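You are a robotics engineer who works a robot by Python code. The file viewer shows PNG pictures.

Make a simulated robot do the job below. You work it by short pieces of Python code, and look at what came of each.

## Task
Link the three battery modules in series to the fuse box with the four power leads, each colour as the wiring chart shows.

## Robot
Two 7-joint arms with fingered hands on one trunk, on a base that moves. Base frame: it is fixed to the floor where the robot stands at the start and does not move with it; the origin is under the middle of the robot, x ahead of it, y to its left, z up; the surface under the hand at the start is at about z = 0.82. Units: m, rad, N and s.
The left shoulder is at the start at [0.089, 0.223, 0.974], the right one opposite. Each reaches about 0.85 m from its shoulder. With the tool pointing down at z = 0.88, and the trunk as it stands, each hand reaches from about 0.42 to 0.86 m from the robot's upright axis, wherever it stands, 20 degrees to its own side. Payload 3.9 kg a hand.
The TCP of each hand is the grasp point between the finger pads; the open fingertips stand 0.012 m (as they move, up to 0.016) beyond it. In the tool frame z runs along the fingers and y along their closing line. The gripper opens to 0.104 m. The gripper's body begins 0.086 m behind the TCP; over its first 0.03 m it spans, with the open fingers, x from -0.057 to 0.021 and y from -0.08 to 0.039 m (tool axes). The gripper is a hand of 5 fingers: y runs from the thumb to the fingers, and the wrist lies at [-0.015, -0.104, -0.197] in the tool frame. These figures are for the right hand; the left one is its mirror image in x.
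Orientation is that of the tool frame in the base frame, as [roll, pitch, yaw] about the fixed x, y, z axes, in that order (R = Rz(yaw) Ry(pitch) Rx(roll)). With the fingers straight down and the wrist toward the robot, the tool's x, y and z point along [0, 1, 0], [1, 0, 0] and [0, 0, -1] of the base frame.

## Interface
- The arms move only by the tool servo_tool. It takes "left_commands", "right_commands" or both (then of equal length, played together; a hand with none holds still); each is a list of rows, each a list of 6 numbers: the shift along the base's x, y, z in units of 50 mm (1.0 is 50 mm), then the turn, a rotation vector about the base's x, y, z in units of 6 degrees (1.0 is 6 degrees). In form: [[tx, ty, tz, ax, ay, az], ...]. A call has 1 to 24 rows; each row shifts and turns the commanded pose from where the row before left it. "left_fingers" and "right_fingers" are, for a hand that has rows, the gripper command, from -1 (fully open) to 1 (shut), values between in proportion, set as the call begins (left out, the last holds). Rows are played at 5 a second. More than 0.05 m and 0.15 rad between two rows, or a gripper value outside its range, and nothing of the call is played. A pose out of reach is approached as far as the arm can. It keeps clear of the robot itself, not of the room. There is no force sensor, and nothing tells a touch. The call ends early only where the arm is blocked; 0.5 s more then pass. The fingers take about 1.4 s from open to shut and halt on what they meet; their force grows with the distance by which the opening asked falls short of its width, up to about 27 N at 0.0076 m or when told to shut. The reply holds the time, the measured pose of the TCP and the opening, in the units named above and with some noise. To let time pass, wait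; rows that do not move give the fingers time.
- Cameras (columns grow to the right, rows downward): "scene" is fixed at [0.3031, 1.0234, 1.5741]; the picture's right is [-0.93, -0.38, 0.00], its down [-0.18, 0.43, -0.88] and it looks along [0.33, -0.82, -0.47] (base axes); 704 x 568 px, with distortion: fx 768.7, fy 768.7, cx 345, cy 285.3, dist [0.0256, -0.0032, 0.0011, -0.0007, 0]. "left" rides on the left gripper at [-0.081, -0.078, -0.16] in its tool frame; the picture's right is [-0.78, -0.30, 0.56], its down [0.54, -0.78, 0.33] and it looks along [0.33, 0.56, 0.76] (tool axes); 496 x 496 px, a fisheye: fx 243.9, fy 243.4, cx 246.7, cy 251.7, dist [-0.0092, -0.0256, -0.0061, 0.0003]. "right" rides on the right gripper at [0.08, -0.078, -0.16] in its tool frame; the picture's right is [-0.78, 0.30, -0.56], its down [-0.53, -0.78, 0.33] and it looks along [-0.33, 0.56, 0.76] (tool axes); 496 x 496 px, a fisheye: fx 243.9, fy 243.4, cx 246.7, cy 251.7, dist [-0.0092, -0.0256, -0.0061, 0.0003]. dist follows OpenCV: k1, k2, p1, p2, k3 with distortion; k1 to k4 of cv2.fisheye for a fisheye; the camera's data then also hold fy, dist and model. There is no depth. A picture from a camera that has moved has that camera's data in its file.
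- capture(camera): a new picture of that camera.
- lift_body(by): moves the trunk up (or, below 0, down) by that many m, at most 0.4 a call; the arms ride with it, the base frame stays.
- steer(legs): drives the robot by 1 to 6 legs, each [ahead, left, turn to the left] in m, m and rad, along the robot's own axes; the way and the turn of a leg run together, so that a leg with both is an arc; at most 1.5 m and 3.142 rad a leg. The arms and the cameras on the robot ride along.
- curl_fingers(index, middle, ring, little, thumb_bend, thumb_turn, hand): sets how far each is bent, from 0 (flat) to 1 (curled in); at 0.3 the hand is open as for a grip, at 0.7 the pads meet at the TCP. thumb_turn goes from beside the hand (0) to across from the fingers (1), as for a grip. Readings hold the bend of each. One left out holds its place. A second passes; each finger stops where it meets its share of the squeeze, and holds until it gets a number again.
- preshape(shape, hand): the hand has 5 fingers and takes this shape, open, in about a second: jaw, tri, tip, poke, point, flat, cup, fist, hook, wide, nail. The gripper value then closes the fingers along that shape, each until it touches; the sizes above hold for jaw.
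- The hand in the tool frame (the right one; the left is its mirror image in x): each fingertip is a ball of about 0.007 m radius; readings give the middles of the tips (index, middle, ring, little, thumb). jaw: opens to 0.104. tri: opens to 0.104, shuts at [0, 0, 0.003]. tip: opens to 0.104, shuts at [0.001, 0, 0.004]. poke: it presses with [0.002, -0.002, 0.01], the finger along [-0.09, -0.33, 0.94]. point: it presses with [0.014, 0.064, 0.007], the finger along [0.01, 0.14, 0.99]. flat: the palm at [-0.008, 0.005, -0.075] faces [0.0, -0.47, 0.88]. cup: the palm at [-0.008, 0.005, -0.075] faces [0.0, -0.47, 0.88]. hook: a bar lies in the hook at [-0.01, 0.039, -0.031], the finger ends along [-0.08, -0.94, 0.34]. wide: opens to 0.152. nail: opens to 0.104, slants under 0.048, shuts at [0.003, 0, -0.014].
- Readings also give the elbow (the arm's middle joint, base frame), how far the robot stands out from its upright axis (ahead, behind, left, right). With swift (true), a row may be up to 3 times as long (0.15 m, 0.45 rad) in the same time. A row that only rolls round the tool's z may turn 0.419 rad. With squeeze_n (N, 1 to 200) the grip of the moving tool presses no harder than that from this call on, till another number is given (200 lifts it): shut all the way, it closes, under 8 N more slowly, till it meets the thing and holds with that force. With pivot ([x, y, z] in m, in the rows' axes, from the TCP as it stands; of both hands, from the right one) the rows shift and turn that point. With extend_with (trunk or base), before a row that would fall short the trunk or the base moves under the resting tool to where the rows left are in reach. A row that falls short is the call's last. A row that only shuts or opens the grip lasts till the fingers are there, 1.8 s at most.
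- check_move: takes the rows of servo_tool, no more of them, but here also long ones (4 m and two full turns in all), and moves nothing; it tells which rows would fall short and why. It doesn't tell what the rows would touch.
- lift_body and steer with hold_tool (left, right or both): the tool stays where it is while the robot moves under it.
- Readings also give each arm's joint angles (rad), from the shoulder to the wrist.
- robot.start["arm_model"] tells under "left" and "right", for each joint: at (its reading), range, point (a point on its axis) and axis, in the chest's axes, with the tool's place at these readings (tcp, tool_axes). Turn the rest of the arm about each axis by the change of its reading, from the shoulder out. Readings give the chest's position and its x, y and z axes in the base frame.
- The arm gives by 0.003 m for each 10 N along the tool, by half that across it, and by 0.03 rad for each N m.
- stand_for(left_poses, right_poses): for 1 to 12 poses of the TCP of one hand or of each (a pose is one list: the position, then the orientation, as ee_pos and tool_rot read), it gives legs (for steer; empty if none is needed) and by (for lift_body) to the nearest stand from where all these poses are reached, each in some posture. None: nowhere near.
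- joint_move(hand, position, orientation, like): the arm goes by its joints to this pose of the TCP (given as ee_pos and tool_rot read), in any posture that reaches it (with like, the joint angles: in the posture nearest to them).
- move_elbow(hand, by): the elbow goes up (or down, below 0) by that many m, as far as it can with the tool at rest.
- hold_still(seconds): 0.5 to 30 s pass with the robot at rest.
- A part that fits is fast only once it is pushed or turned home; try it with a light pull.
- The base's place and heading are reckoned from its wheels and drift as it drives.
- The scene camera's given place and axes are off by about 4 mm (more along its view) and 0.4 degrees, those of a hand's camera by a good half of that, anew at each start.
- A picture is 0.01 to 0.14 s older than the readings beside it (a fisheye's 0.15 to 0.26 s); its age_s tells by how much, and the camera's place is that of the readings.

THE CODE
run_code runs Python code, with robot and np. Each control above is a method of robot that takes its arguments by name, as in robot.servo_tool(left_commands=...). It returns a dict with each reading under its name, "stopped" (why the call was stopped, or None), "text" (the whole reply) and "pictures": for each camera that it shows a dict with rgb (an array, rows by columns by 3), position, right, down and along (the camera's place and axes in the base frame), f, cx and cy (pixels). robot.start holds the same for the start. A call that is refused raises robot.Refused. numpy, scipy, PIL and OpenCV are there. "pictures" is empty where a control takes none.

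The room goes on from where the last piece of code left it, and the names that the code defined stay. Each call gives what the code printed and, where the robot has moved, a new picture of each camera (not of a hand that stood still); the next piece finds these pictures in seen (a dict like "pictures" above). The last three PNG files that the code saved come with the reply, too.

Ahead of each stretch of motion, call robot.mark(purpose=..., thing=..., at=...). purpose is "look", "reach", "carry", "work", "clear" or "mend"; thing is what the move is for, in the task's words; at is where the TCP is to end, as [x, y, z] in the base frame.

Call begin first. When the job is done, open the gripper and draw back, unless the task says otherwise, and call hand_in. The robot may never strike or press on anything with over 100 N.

Request:
begin()

```text
The code runs in /workdir/runs/start0.
t: 0.0
left_ee_pos: [0.5017, -0.0363, 1.118]
left_tool_rot: [-3.14, 0.001, 1.574]
left_gripper_width: 0.1036
left_shape: jaw
left_bend: [0.3, 0.3, 0.3, 0.3, 0.3, 0.97]
left_fingertips: [[-0.0054, 0.0584, 0.0024], [0.0106, 0.0585, 0.0039], [0.0275, 0.0602, -0.0002], [0.0437, 0.0577, -0.0192], [0.0003, -0.059, 0.0022]]
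left_joint angles: [2.358, 0.066, -1.063, 1.335, 1.295, -2.012, 1.171]
left_elbow: [0.3712, 0.2256, 1.1381]
right_ee_pos: [0.3648, -0.3954, 1.1381]
right_tool_rot: [-3.14, 0.0, 1.57]
right_gripper_width: 0.1036
right_shape: jaw
right_bend: [0.3, 0.3, 0.3, 0.3, 0.3, 0.97]
right_fingertips: [[0.0063, 0.0571, 0.0039], [-0.0106, 0.0589, 0.0033], [-0.0279, 0.06, -0.0011], [-0.0432, 0.0564, -0.0194], [-0.0006, -0.0583, 0.0016]]
right_joint angles: [2.958, 1.248, -1.536, 1.721, 1.799, -2.012, 0.525]
right_elbow: [0.1444, -0.5269, 1.0854]
trunk travel left (down, up): [-0.11, 0.282]
robot x, y, heading: [-0.0011, -0.0002, -0.0]
stands out: [0.579, 0.444, 0.299, 0.594]
chest position: [0.0517, -0.0005, 0.9838]
chest axes: [[0.9604, 0.0006, -0.2788], [0.0, 1.0, 0.0021], [0.2788, -0.002, 0.9604]]
at 0 s; pictures: scene, right, left
```

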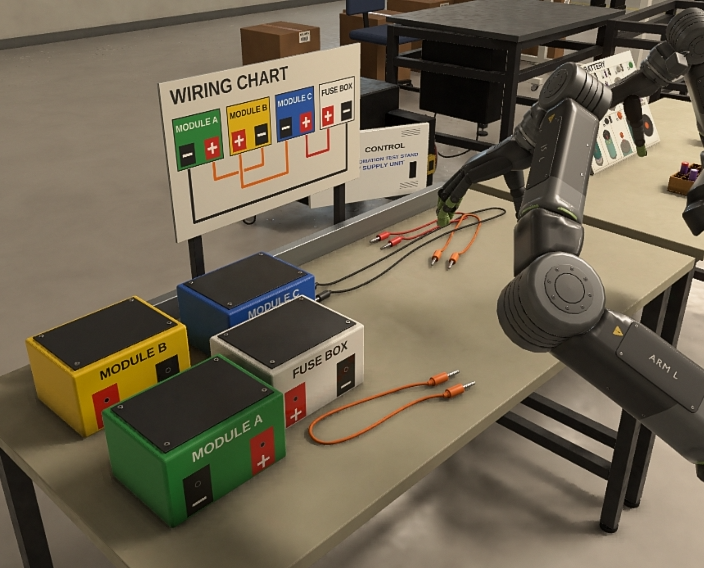

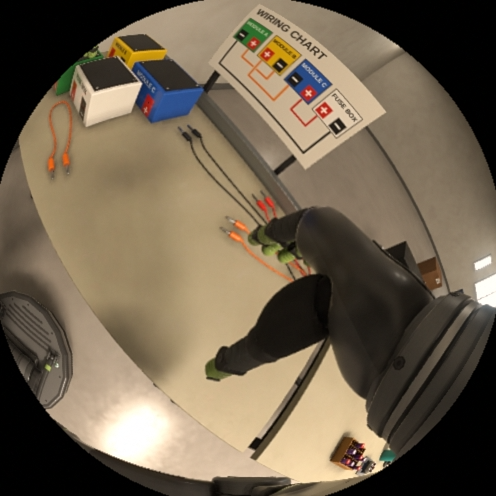

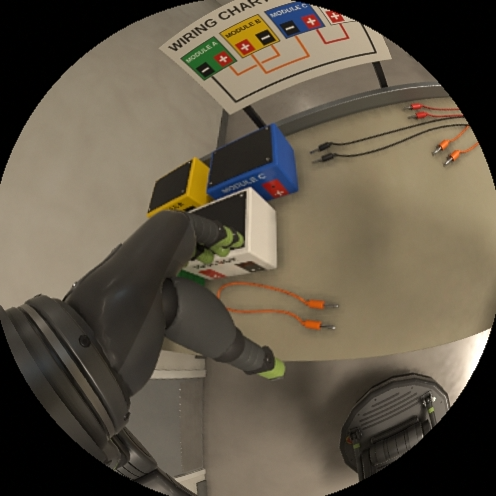

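```python
import numpy as np, cv2, json
from PIL import Image
S=robot.start
print(S.keys())
for k,v in S['pictures'].items():
    print(k,{a:(b if a!='rgb' else b.shape) for a,b in v.items()})
print(S['arm_model'])
def up(img,name,box=None,s=3):
    if box is not None:
        x0,y0,x1,y1=box; img=img[y0:y1,x0:x1]
    im=cv2.resize(img,None,fx=s,fy=s,interpolation=cv2.INTER_CUBIC)
    Image.fromarray(im).save(name)
P0=S['pictures']
up(P0['scene']['rgb'],'a.png',(140,30,400,260),5)
up(P0['scene']['rgb'],'b.png',(0,180,540,568),3)
up(P0['left']['rgb'],'c.png',(130,0,496,380),4)
```

```text
dict_keys(['stopped', 'text', 't', 'left_ee_pos', 'left_tool_rot', 'left_gripper_width', 'left_shape', 'left_bend', 'left_fingertips', 'left_joint angles', 'left_elbow', 'right_ee_pos', 'right_tool_rot', 'right_gripper_width', 'right_shape', 'right_bend', 'right_fingertips', 'right_joint angles', 'right_elbow', 'trunk travel left (down, up)', 'robot x, y, heading', 'stands out', 'chest position', 'chest axes', 'pictures', 'arm_model'])
scene {'position': array([0.3031, 1.0234, 1.5741]), 'right': array([-0.9264, -0.3764,  0.    ]), 'down': array([-0.1761,  0.4335, -0.8838]), 'along': array([ 0.3327, -0.8188, -0.4679]), 'f': 768.7, 'cx': 345.0, 'cy': 285.3, 'fy': 768.7, 'dist': array([ 0.0256, -0.0032,  0.0011, -0.0007,  0.    ]), 'model': 'radial', 'age_s': 0.07, 'rgb': (568, 704, 3)}
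right {'position': array([ 0.2858, -0.3154,  1.2961]), 'right': array([ 0.2975, -0.7762,  0.5559]), 'down': array([-0.7774, -0.5349, -0.3309]), 'along': array([ 0.5542, -0.3337, -0.7625]), 'f': 243.9, 'cx': 246.7, 'cy': 251.7, 'fy': 243.4, 'dist': array([-0.0092, -0.0256, -0.0061,  0.0003]), 'model': 'fisheye', 'age_s': 0.185, 'rgb': (496, 496, 3)}
left {'position': array([ 0.4252, -0.1186,  1.276 ]), 'right': array([-0.2959, -0.7763, -0.5567]), 'down': array([-0.7775,  0.5342, -0.3318]), 'along': array([ 0.5549,  0.3346, -0.7616]), 'f': 243.9, 'cx': 246.7, 'cy': 251.7, 'fy': 243.4, 'dist': array([-0.0092, -0.0256, -0.0061,  0.0003]), 'model': 'fisheye', 'age_s': 0.222, 'rgb': (496, 496, 3)}
{'left': {'at': [2.35759, 0.06615, -1.06308, 1.33448, 1.29486, -2.01202, 1.17129], 'range': [[-1.15192, 2.96706], [-0.40143, 2.56563], [-2.56563, 2.56563], [0.03491, 2.51327], [-2.86234, 2.86234], [-2.00713, 2.00713], [-3.00197, 3.00197]], 'point': [[0.0381, 0.1556, -0.0001], [0.0381, 0.2251, -0.0002], [0.1072, 0.2317, 0.0693], [0.2624, 0.2296, 0.2394], [0.2648, 0.1546, 0.3036], [0.2377, -0.0163, 0.4147], [0.2818, -0.0164, 0.3818]], 'axis': [[-0.0006, -1.0, 0.002], [-0.7095, 0.0018, 0.7047], [-0.7032, -0.0671, -0.7078], [0.6423, -0.4866, -0.5921], [0.1315, 0.8311, -0.5403], [-0.5515, -0.3916, -0.7366], [-0.801, 0.0021, 0.5986]], 'slides': [False, False, False, False, False, False, False], 'tcp': [0.3931, -0.0319, 0.2546], 'tool_axes': [[0.0, 1.0, -0.0035], [0.9602, 0.001, 0.2794], [0.2794, -0.0033, -0.9602]]}, 'right': {'at': [2.95781, 1.24843, -1.53519, 1.7202, 1.80031, -2.01202, 0.52482], 'range': [[-1.15192, 2.96706], [-0.40143, 2.56563], [-2.56563, 2.56563], [0.03491, 2.51327], [-2.86234, 2.86234], [-2.00713, 2.00713], [-3.00197, 3.00197]], 'point': [[0.0379, -0.1515, 0.0005], [0.0379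, -0.221, 0.0007], [0.0434, -0.3142, 0.0315], [0.0592, -0.5252, 0.1221], [0.073, -0.4989, 0.2164], [0.099, -0.4051, 0.3975], [0.1431, -0.4053, 0.3646]], 'axis': [[-0.0006, -1.0, 0.002], [0.9835, -0.0009, -0.1809], [0.0567, -0.9479, 0.3134], [-0.989, -0.0104, 0.1476], [0.1267, 0.456, 0.8809], [0.2994, -0.8643, 0.4043], [0.801, -0.0026, -0.5987]], 'slides': [False, False, False, False, False, False, False], 'tcp': [0.2544, -0.3908, 0.2372], 'tool_axes': [[0.0007, 1.0, -0.0034], [0.9602, 0.0003, 0.2794], [0.2794, -0.0034, -0.9602]]}}
at 0 s; pictures: a.png, b.png, c.png
```

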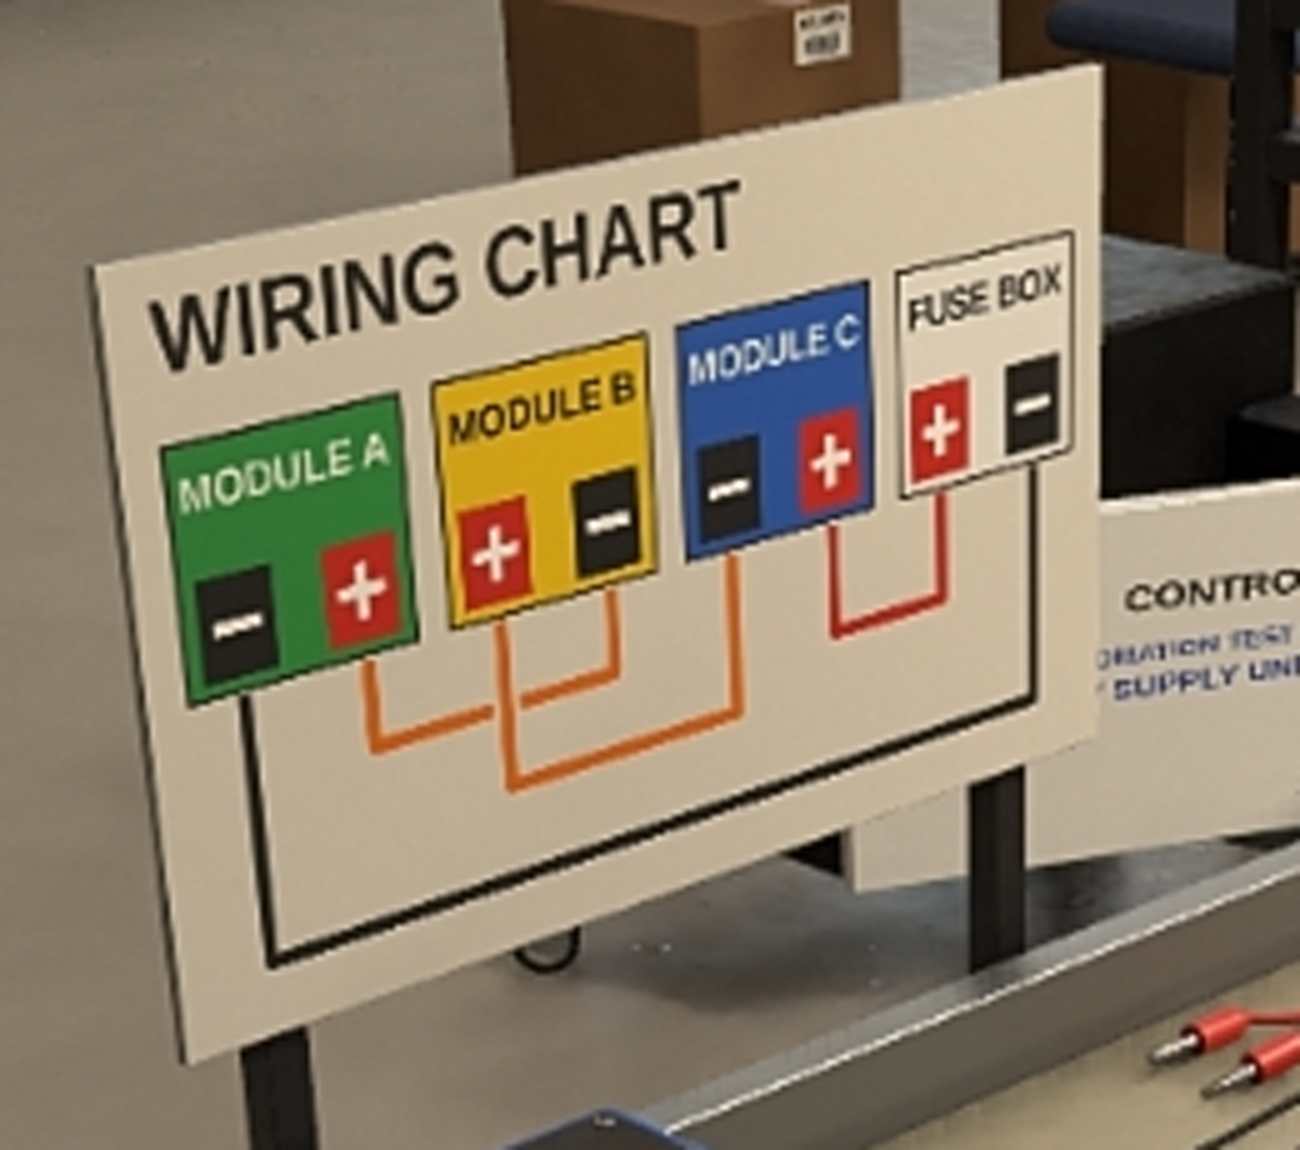

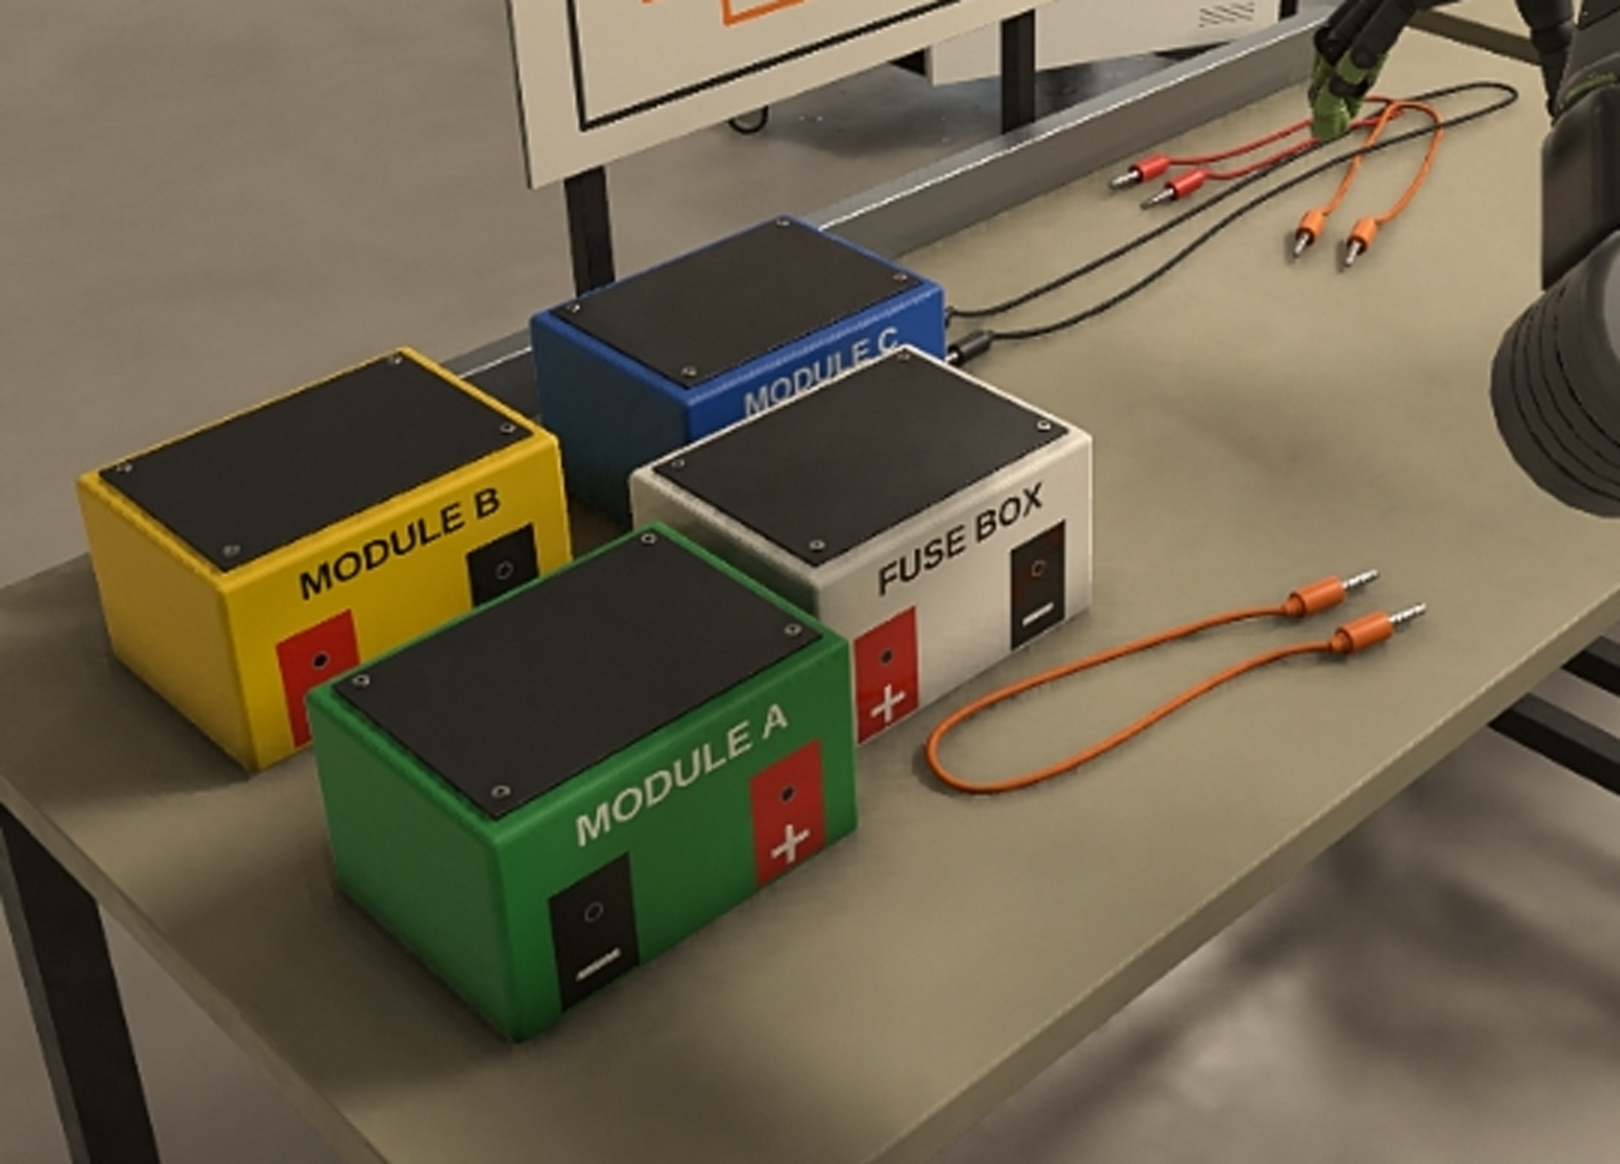

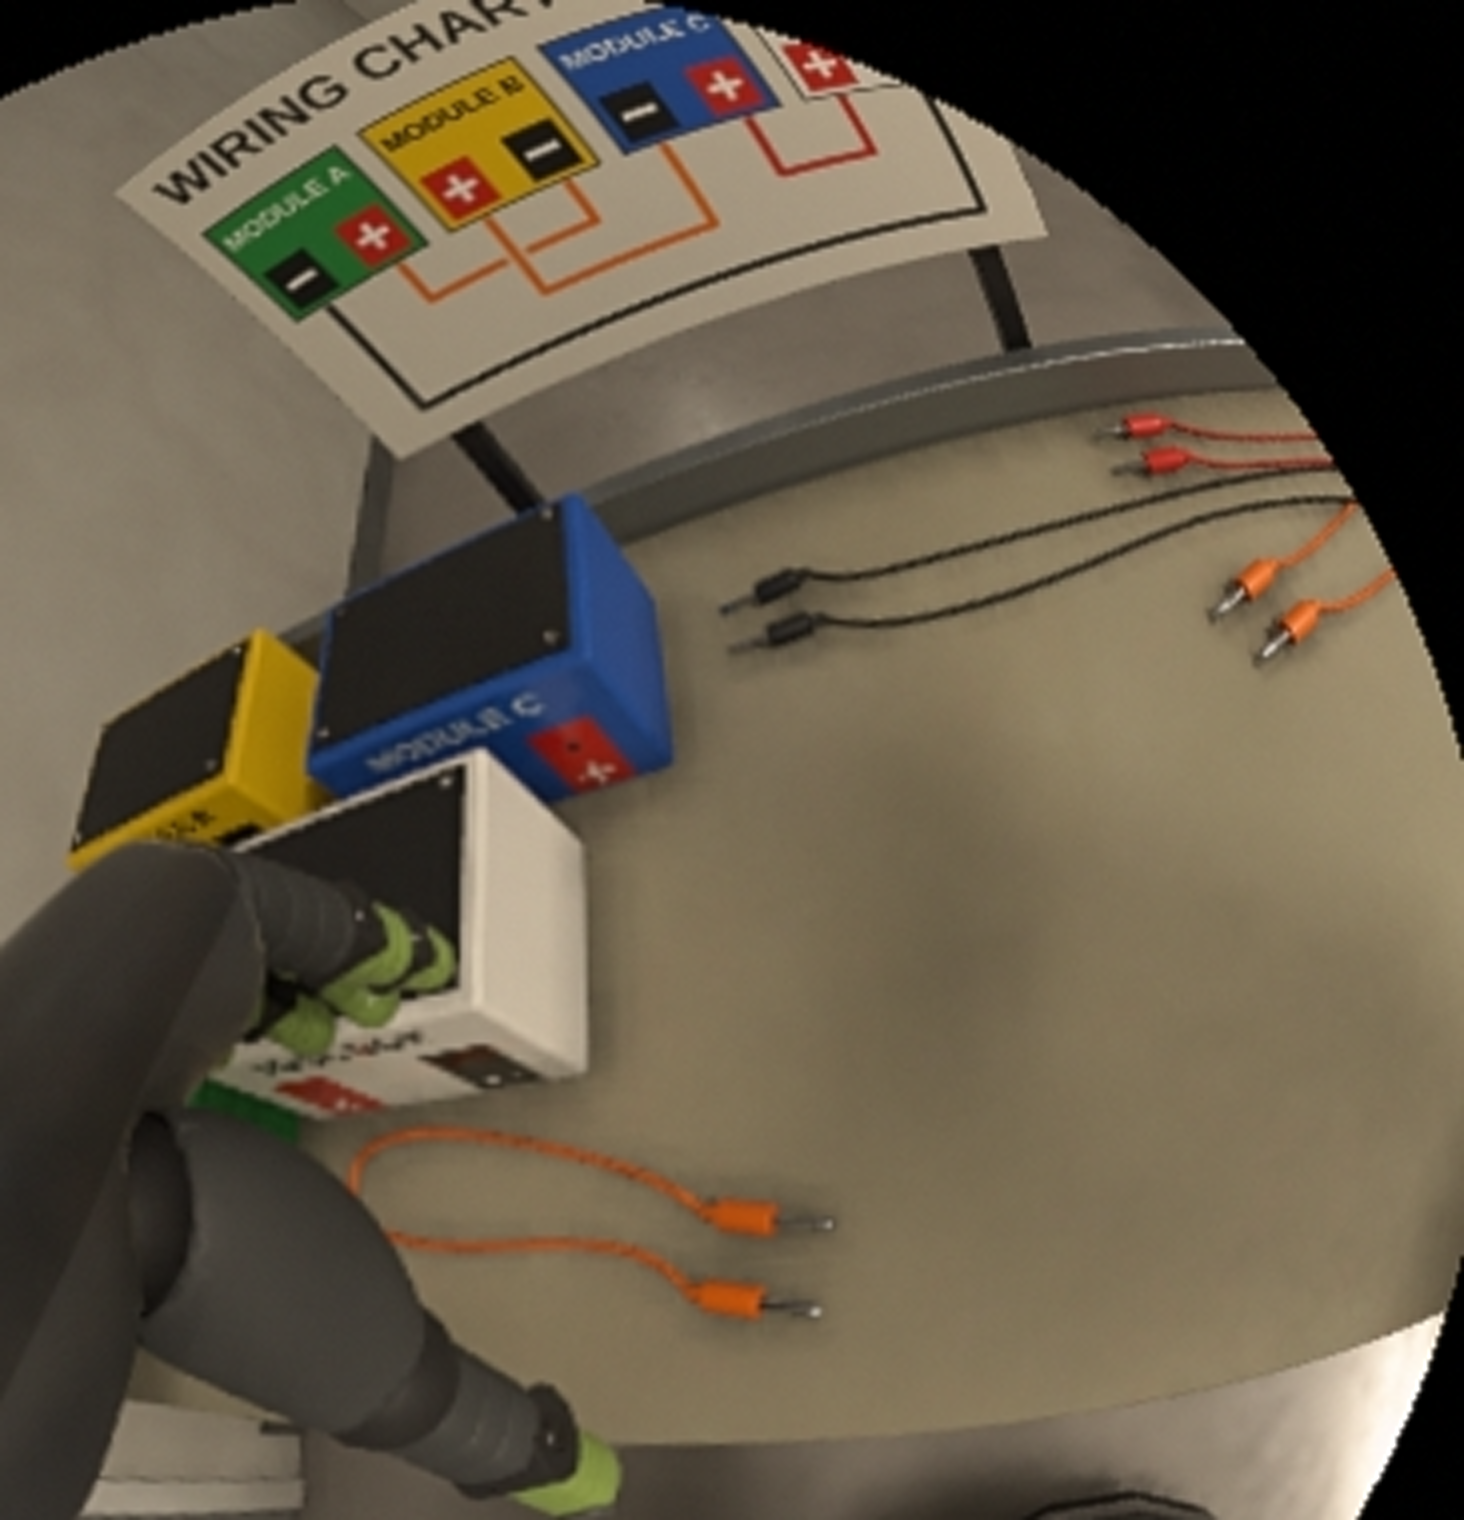

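```python
from scipy.spatial.transform import Rotation as Rot
from scipy.optimize import least_squares
np.set_printoptions(precision=4,suppress=True,linewidth=160)
def camR(c):
    M=np.stack([c['right'],c['down'],c['along']],1).astype(float)
    U,_,Vt=np.linalg.svd(M); return U@Vt
def Kof(c): return np.array([[c['f'],0,c['cx']],[0,c['fy'],c['cy']],[0,0,1.]])
def ray(c,uv):
    uv=np.array(uv,float).reshape(-1,2)
    if c['model']=='fisheye':
        x=(uv[:,0]-c['cx'])/c['f']; y=(uv[:,1]-c['cy'])/c['fy']
        td=np.hypot(x,y); th=td.copy(); k=c['dist']
        for _ in range(20):
            f=th*(1+k[0]*th**2+k[1]*th**4+k[2]*th**6+k[3]*th**8)-td
            d=1+3*k[0]*th**2+5*k[1]*th**4+7*k[2]*th**6+9*k[3]*th**8
            th=th-f/d
        s=np.sin(th)/np.maximum(td,1e-9)
        d=np.stack([x*s,y*s,np.cos(th)],1)
    else:
        n=cv2.undistortPoints(uv.reshape(-1,1,2),Kof(c),np.array(c['dist'],float)).reshape(-1,2)
        d=np.c_[n,np.ones(len(n))]; d/=np.linalg.norm(d,axis=1)[:,None]
    d=d@camR(c).T
    return d[0] if len(d)==1 else d
def proj(c,P):
    P=np.array(P,float); one=P.ndim==1; P=P.reshape(-1,3)
    q=(P-c['position'])@camR(c); k=c['dist']
    if c['model']=='fisheye':
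        r=np.hypot(q[:,0],q[:,1]); th=np.arctan2(r,q[:,2])
        td=th*(1+k[0]*th**2+k[1]*th**4+k[2]*th**6+k[3]*th**8)
        x=q[:,0]/np.maximum(r,1e-12)*td; y=q[:,1]/np.maximum(r,1e-12)*td
    else:
        a=q[:,0]/q[:,2]; b=q[:,1]/q[:,2]; r2=a*a+b*b
        f=1+k[0]*r2+k[1]*r2**2+k[4]*r2**3
        x=a*f+2*k[2]*a*b+k[3]*(r2+2*a*a); y=b*f+k[2]*(r2+2*b*b)+2*k[3]*a*b
    o=np.stack([x*c['f']+c['cx'],y*c['fy']+c['cy']],1)
    return o[0] if one else o
def onz(c,uv,z):
    d=ray(c,uv); return c['position']+d*(z-c['position'][2])/d[2]
def tri(obs):
    A=np.zeros((3,3));b=np.zeros(3)
    for c,uv in obs:
        d=ray(c,uv); M=np.eye(3)-np.outer(d,d); A+=M; b+=M@c['position']
    p=np.linalg.solve(A,b)
    return p,[np.round(proj(c,p)-np.array(uv),1) for c,uv in obs]
def crop(c,name,box,s=6,grid=10,pts=None,gain=1.0,lines=None):
    img=c['rgb'] if isinstance(c,dict) else c
    x0,y0,x1,y1=[int(v) for v in box]
    x0=max(x0,0);y0=max(y0,0);x1=min(x1,img.shape[1]);y1=min(y1,img.shape[0])
    im=img[y0:y1,x0:x1].astype(np.float32)
    im=cv2.resize(im,None,fx=s,fy=s,interpolation=cv2.INTER_CUBIC)
    if gain!=1: im=255*(np.clip(im,0,255)/255)**(1/gain)
    im=np.ascontiguousarray(np.clip(im,0,255).astype(np.uint8))
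    T=lambda u,v:(int(round((u-x0+.5)*s-.5)),int(round((v-y0+.5)*s-.5)))
    if grid:
        for u in range((x0//grid+1)*grid,x1,grid):
            a=T(u,y0)[0]; cv2.line(im,(a,0),(a,8),(0,255,255),1); cv2.putText(im,str(u),(a-12,20),0,0.4,(0,255,255),1)
            for v in range((y0//grid+1)*grid,y1,grid): cv2.circle(im,T(u,v),1,(0,255,255),-1)
        for v in range((y0//grid+1)*grid,y1,grid):
            a=T(x0,v)[1]; cv2.line(im,(0,a),(8,a),(0,255,255),1); cv2.putText(im,str(v),(10,a+4),0,0.4,(0,255,255),1)
    if pts is not None:
        for p in np.array(pts).reshape(-1,2): cv2.drawMarker(im,T(*p),(255,0,255),cv2.MARKER_CROSS,9,1)
    if lines is not None:
        for L in lines:
            cv2.polylines(im,[np.array([T(*p) for p in L],np.int32)],False,(255,0,255),1,cv2.LINE_AA)
    if name: Image.fromarray(im).save(name)
    return im
def avgcap(cam,n=6):
    L=[robot.capture(camera=cam)['pictures'][cam] for _ in range(n)]
    c=dict(L[-1]); c['rgb']=np.mean([l['rgb'].astype(np.float32) for l in L],0)
    for k in ['position','right','down','along']: c[k]=np.mean([l[k] for l in L],0)
    c['sd']=np.std([l['position'] for l in L],0)
    return c
sc0=avgcap('scene'); l0=avgcap('left'); r0=avgcap('right')
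print(l0['sd'],r0['sd'],l0['position'],r0['position'])
crop(sc0,'a.png',(15,240,380,535),4,20)
crop(l0,'b.png',(135,110,360,345),6,10)
crop(r0,'c.png',(35,25,225,190),7,10)
```

```text
[0. 0. 0.] [0. 0. 0.] [ 0.4252 -0.1186  1.276 ] [ 0.2858 -0.3154  1.2961]
at 0 s; pictures: a.png, b.png, c.png
```

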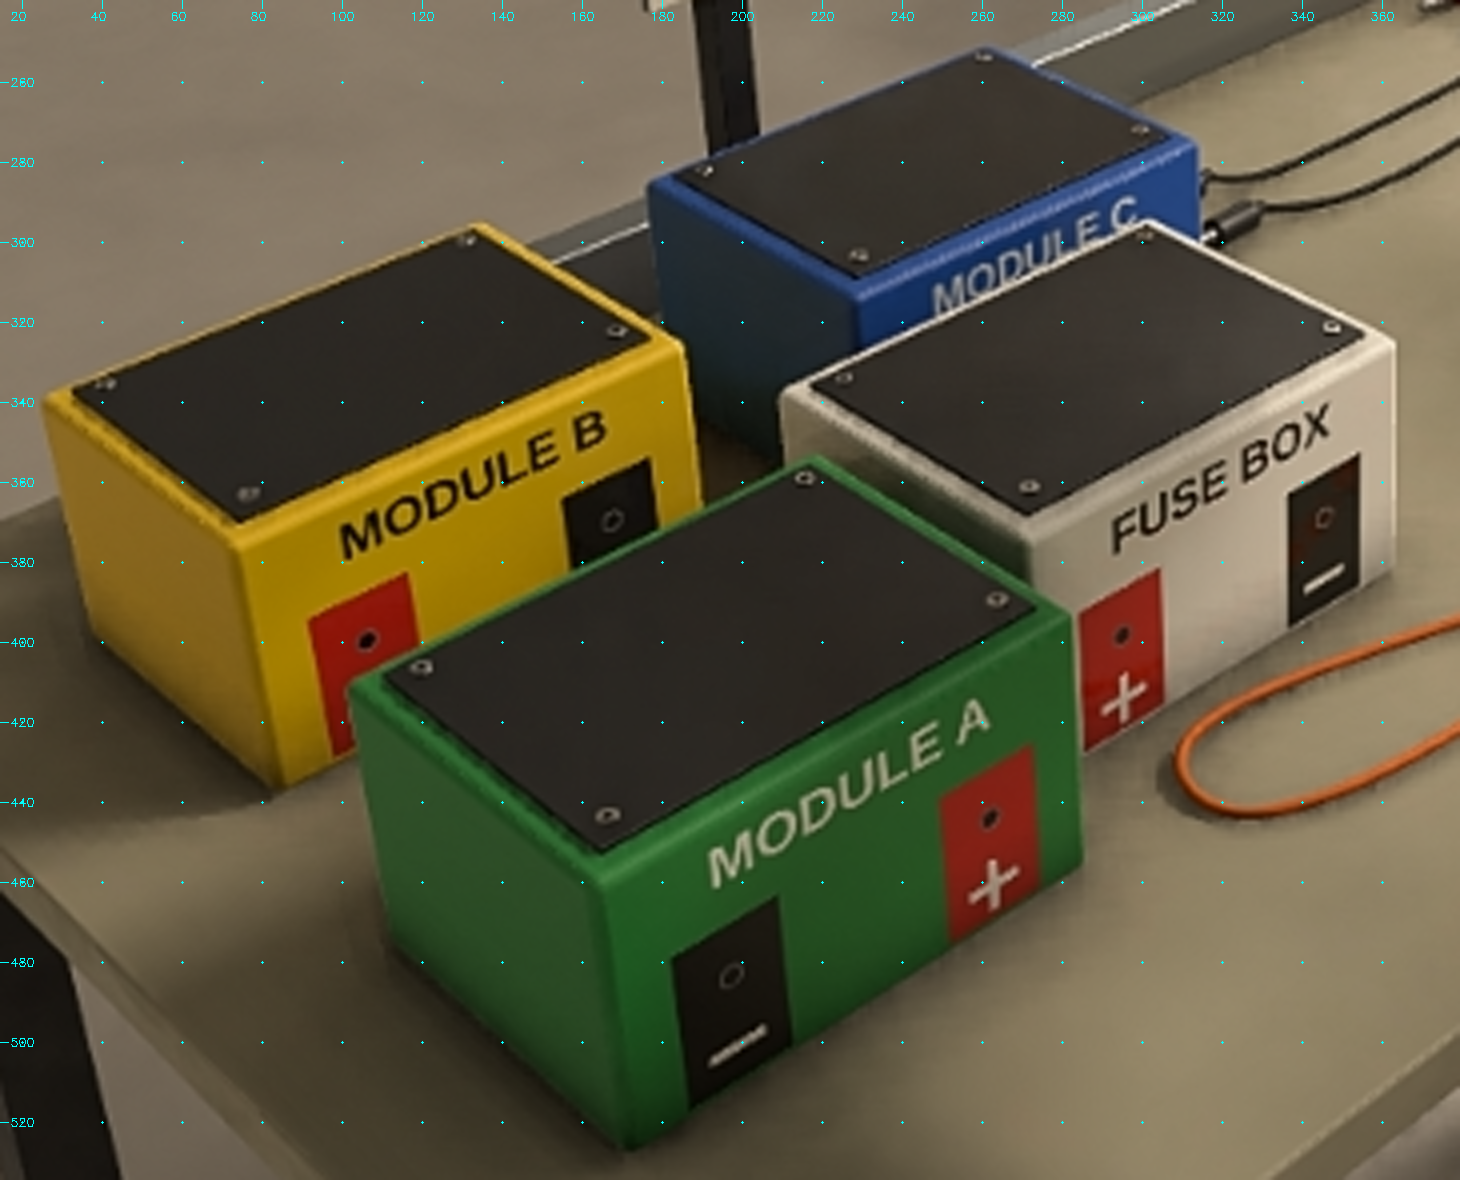

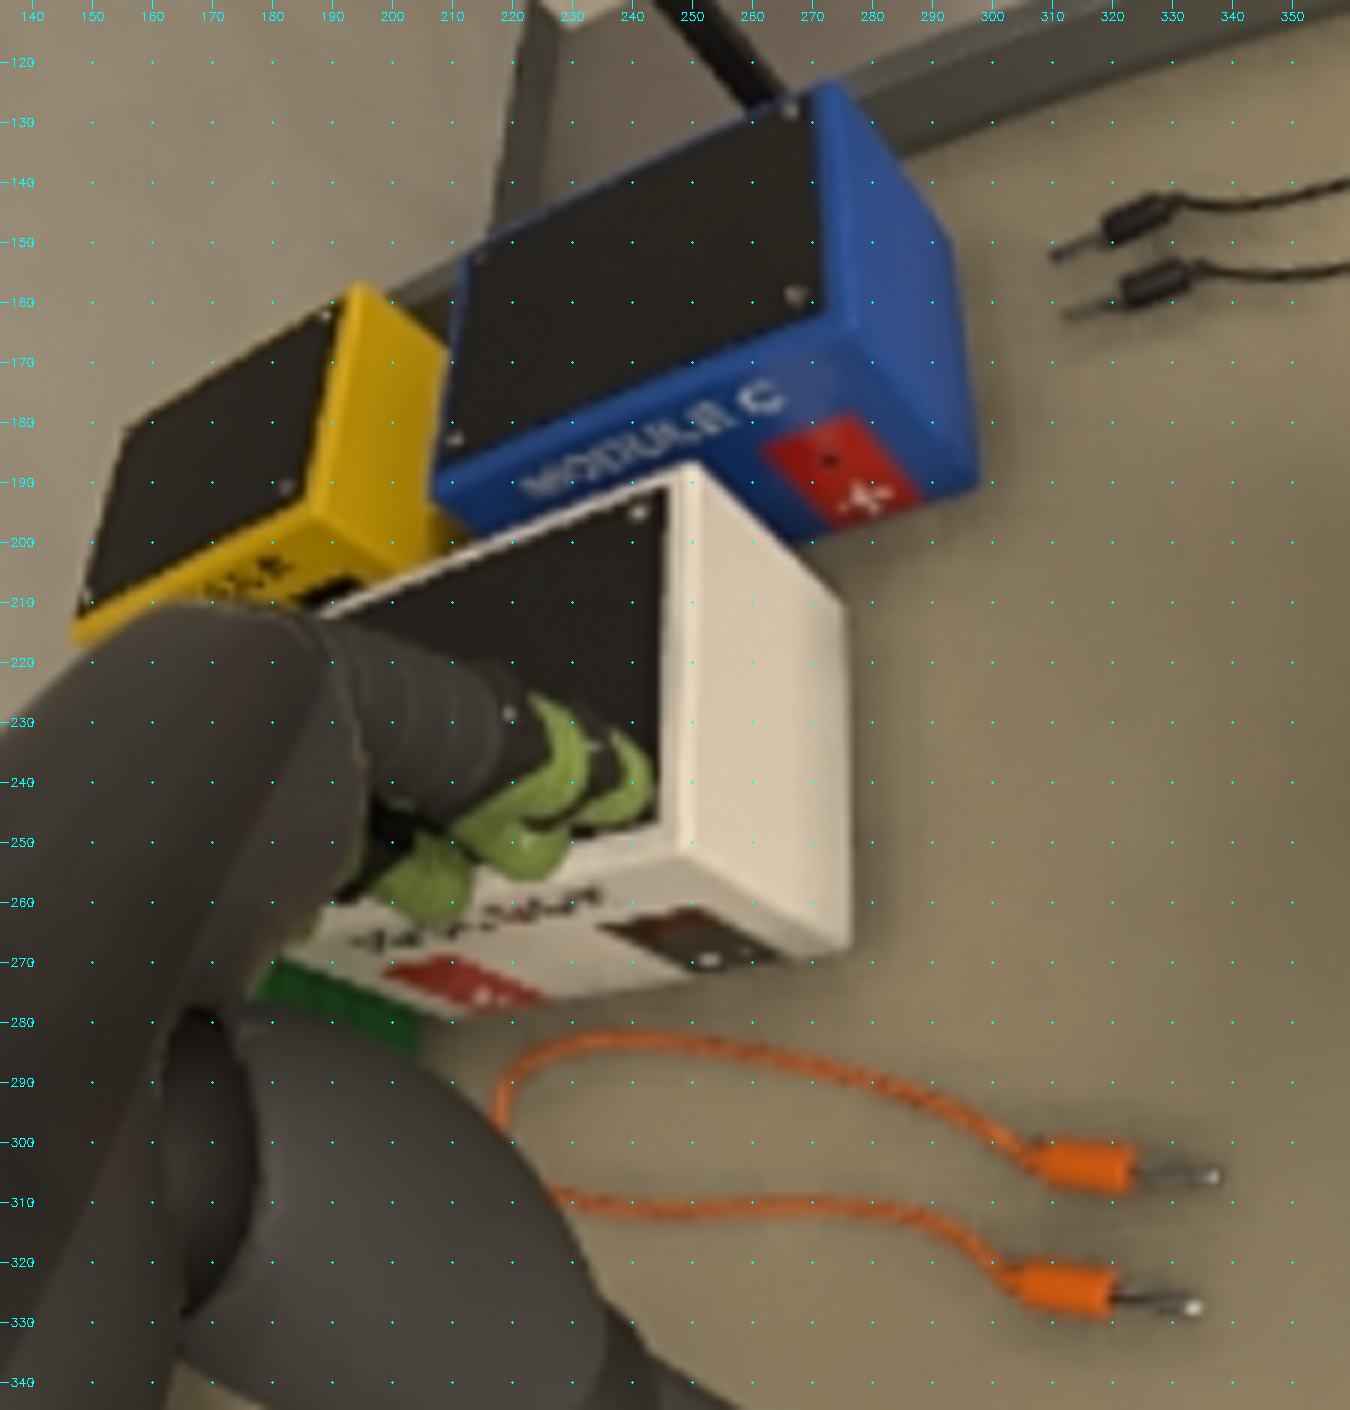

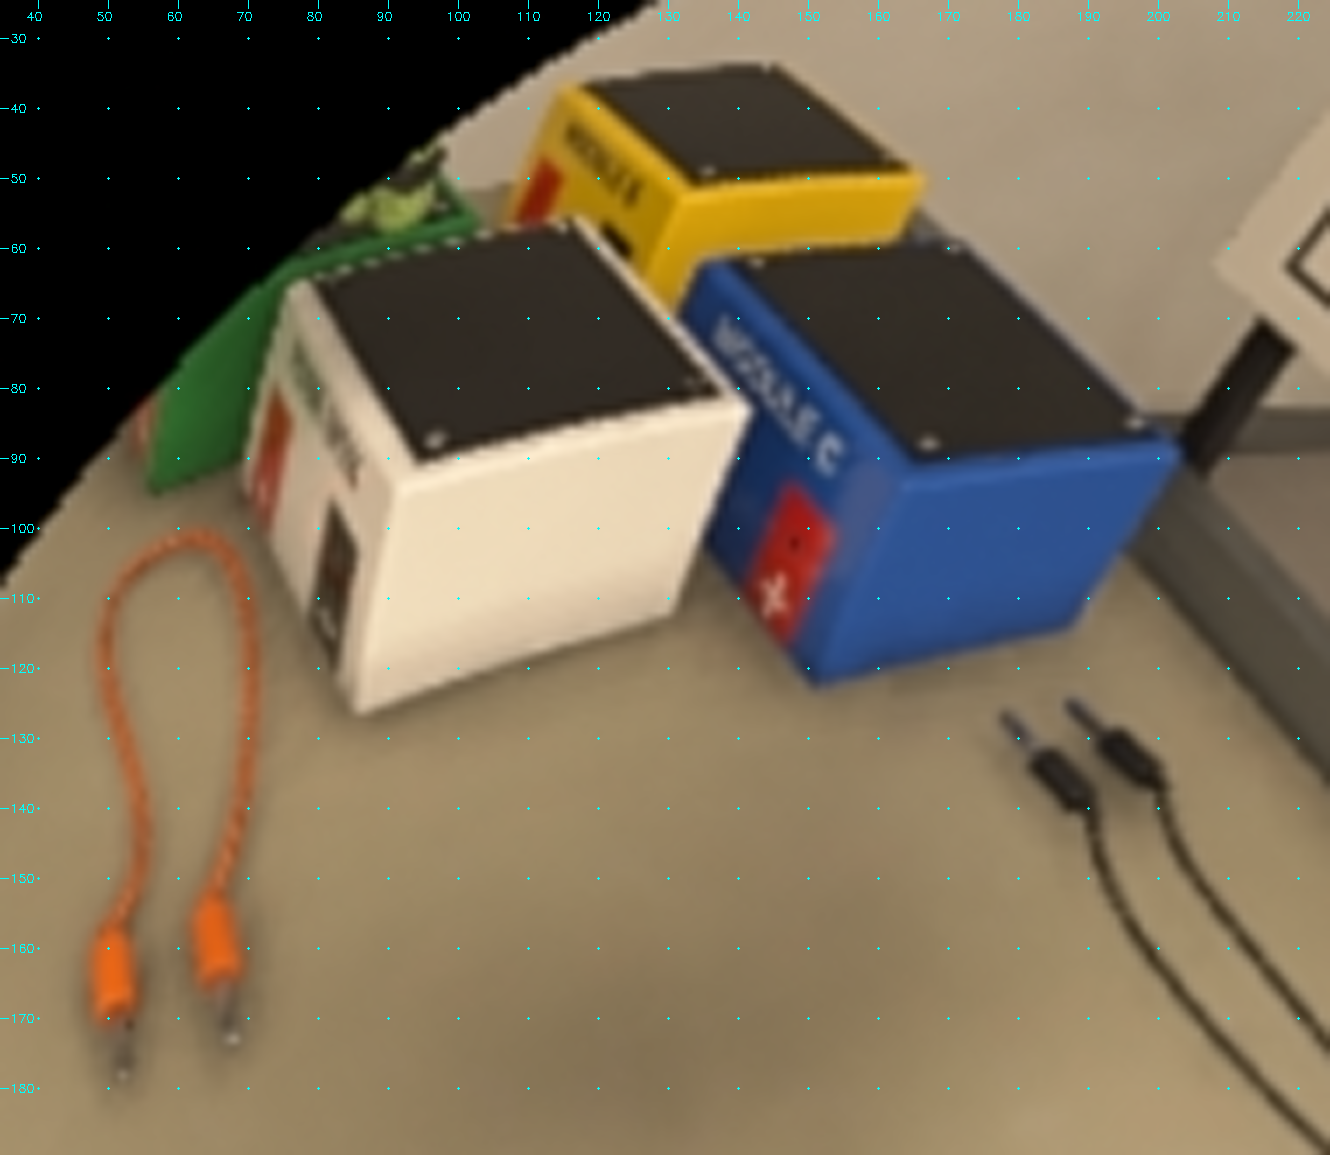

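```python
def U(X,Y,x0,y0,s): return np.array([(X+.5)/s-.5+x0,(Y+.5)/s-.5+y0])
us=lambda X,Y:U(X,Y,15,240,4); ul=lambda X,Y:U(X,Y,135,110,6); ur=lambda X,Y:U(X,Y,35,25,7)
OS=dict(C_BR=(983,56),C_FR=(1140,129),C_BL=(706,170),C_FL=(859,255),F_BR=(1144,233),F_FR=(1332,327),F_BL=(845,377),F_FL=(1030,486),
B_BR=(466,239),B_FR=(617,330),B_BL=(105,383),B_FL=(248,493),A_BR=(805,478),A_FR=(997,599),A_BL=(421,666),A_FL=(608,815),
B_L=(367,639),B_R=(612,520),A_L=(731,976),A_R=(990,818),F_L=(1122,635),F_R=(1324,517))
OL=dict(C_BR=(790,110),C_FR=(796,294),C_BL=(481,257),C_FL=(456,438),C_R=(830,460),F_BR=(640,512),B_BR=(325,314),B_FR=(287,486),B_FL=(87,597))
OR=dict(C_BR=(1136,422),C_FR=(929,443),C_BL=(955,248),C_FL=(757,262),C_R=(795,542),F_FR=(435,440),F_BR=(693,383),F_BL=(563,226),B_FR=(707,170),B_BR=(886,160))
OS={k:us(*v) for k,v in OS.items()};OL={k:ul(*v) for k,v in OL.items()};OR={k:ur(*v) for k,v in OR.items()}
for k in sorted(set(OS)|set(OL)|set(OR)):
    o=[(c,O[k]) for c,O in ((sc0,OS),(l0,OL),(r0,OR)) if k in O]
    if len(o)>1: print(k,*tri(o))
crop(sc0,'a.png',(300,195,520,310),7,10)
crop(sc0,'b.png',(400,355,490,410),12,10)
crop(r0,'c.png',(205,175,335,300),9,10)
```

```text
B_BR [1.0648 0.1039 0.9411] [array([1.1, 1.8]), array([-0.4,  1.1]), array([ 1.7, -0.7])]
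B_FL [1.0254 0.2926 0.9426] [array([0.1, 0.2]), array([-0.1, -0.1])]
B_FR [0.9627 0.1452 0.9423] [array([1.1, 1.6]), array([-0.4,  0.9]), array([ 1.4, -0.6])]
C_BL [1.0047 0.0128 0.9412] [array([1. , 1.9]), array([-0.1,  0.4]), array([ 1.2, -0.8])]
C_BR [ 0.9443 -0.1354  0.941 ] [array([1.4, 2.3]), array([-0.7,  0.2]), array([ 1.5, -0.7])]
C_FL [0.9036 0.0546 0.9413] [array([1.3, 2. ]), array([-0.3,  0.8]), array([ 1.6, -0.9])]
C_FR [ 0.8422 -0.093   0.9415] [array([1.6, 2.5]), array([-0.5,  0.2]), array([ 1.7, -1.1])]
C_R [ 0.8257 -0.0625  0.8751] [array([0.3, 1.2]), array([ 0.9, -0.5])]
F_BL [0.859  0.1437 0.9422] [array([1.3, 2.2]), array([ 1. , -0.9])]
F_BR [ 0.7981 -0.0045  0.9418] [array([2. , 2.8]), array([-0.7,  0.3]), array([ 2. , -1.2])]
F_FR [0.6956 0.0379 0.9425] [array([2. , 2.5]), array([ 1.5, -1.6])]
at 0 s; pictures: a.png, b.png, c.png
```

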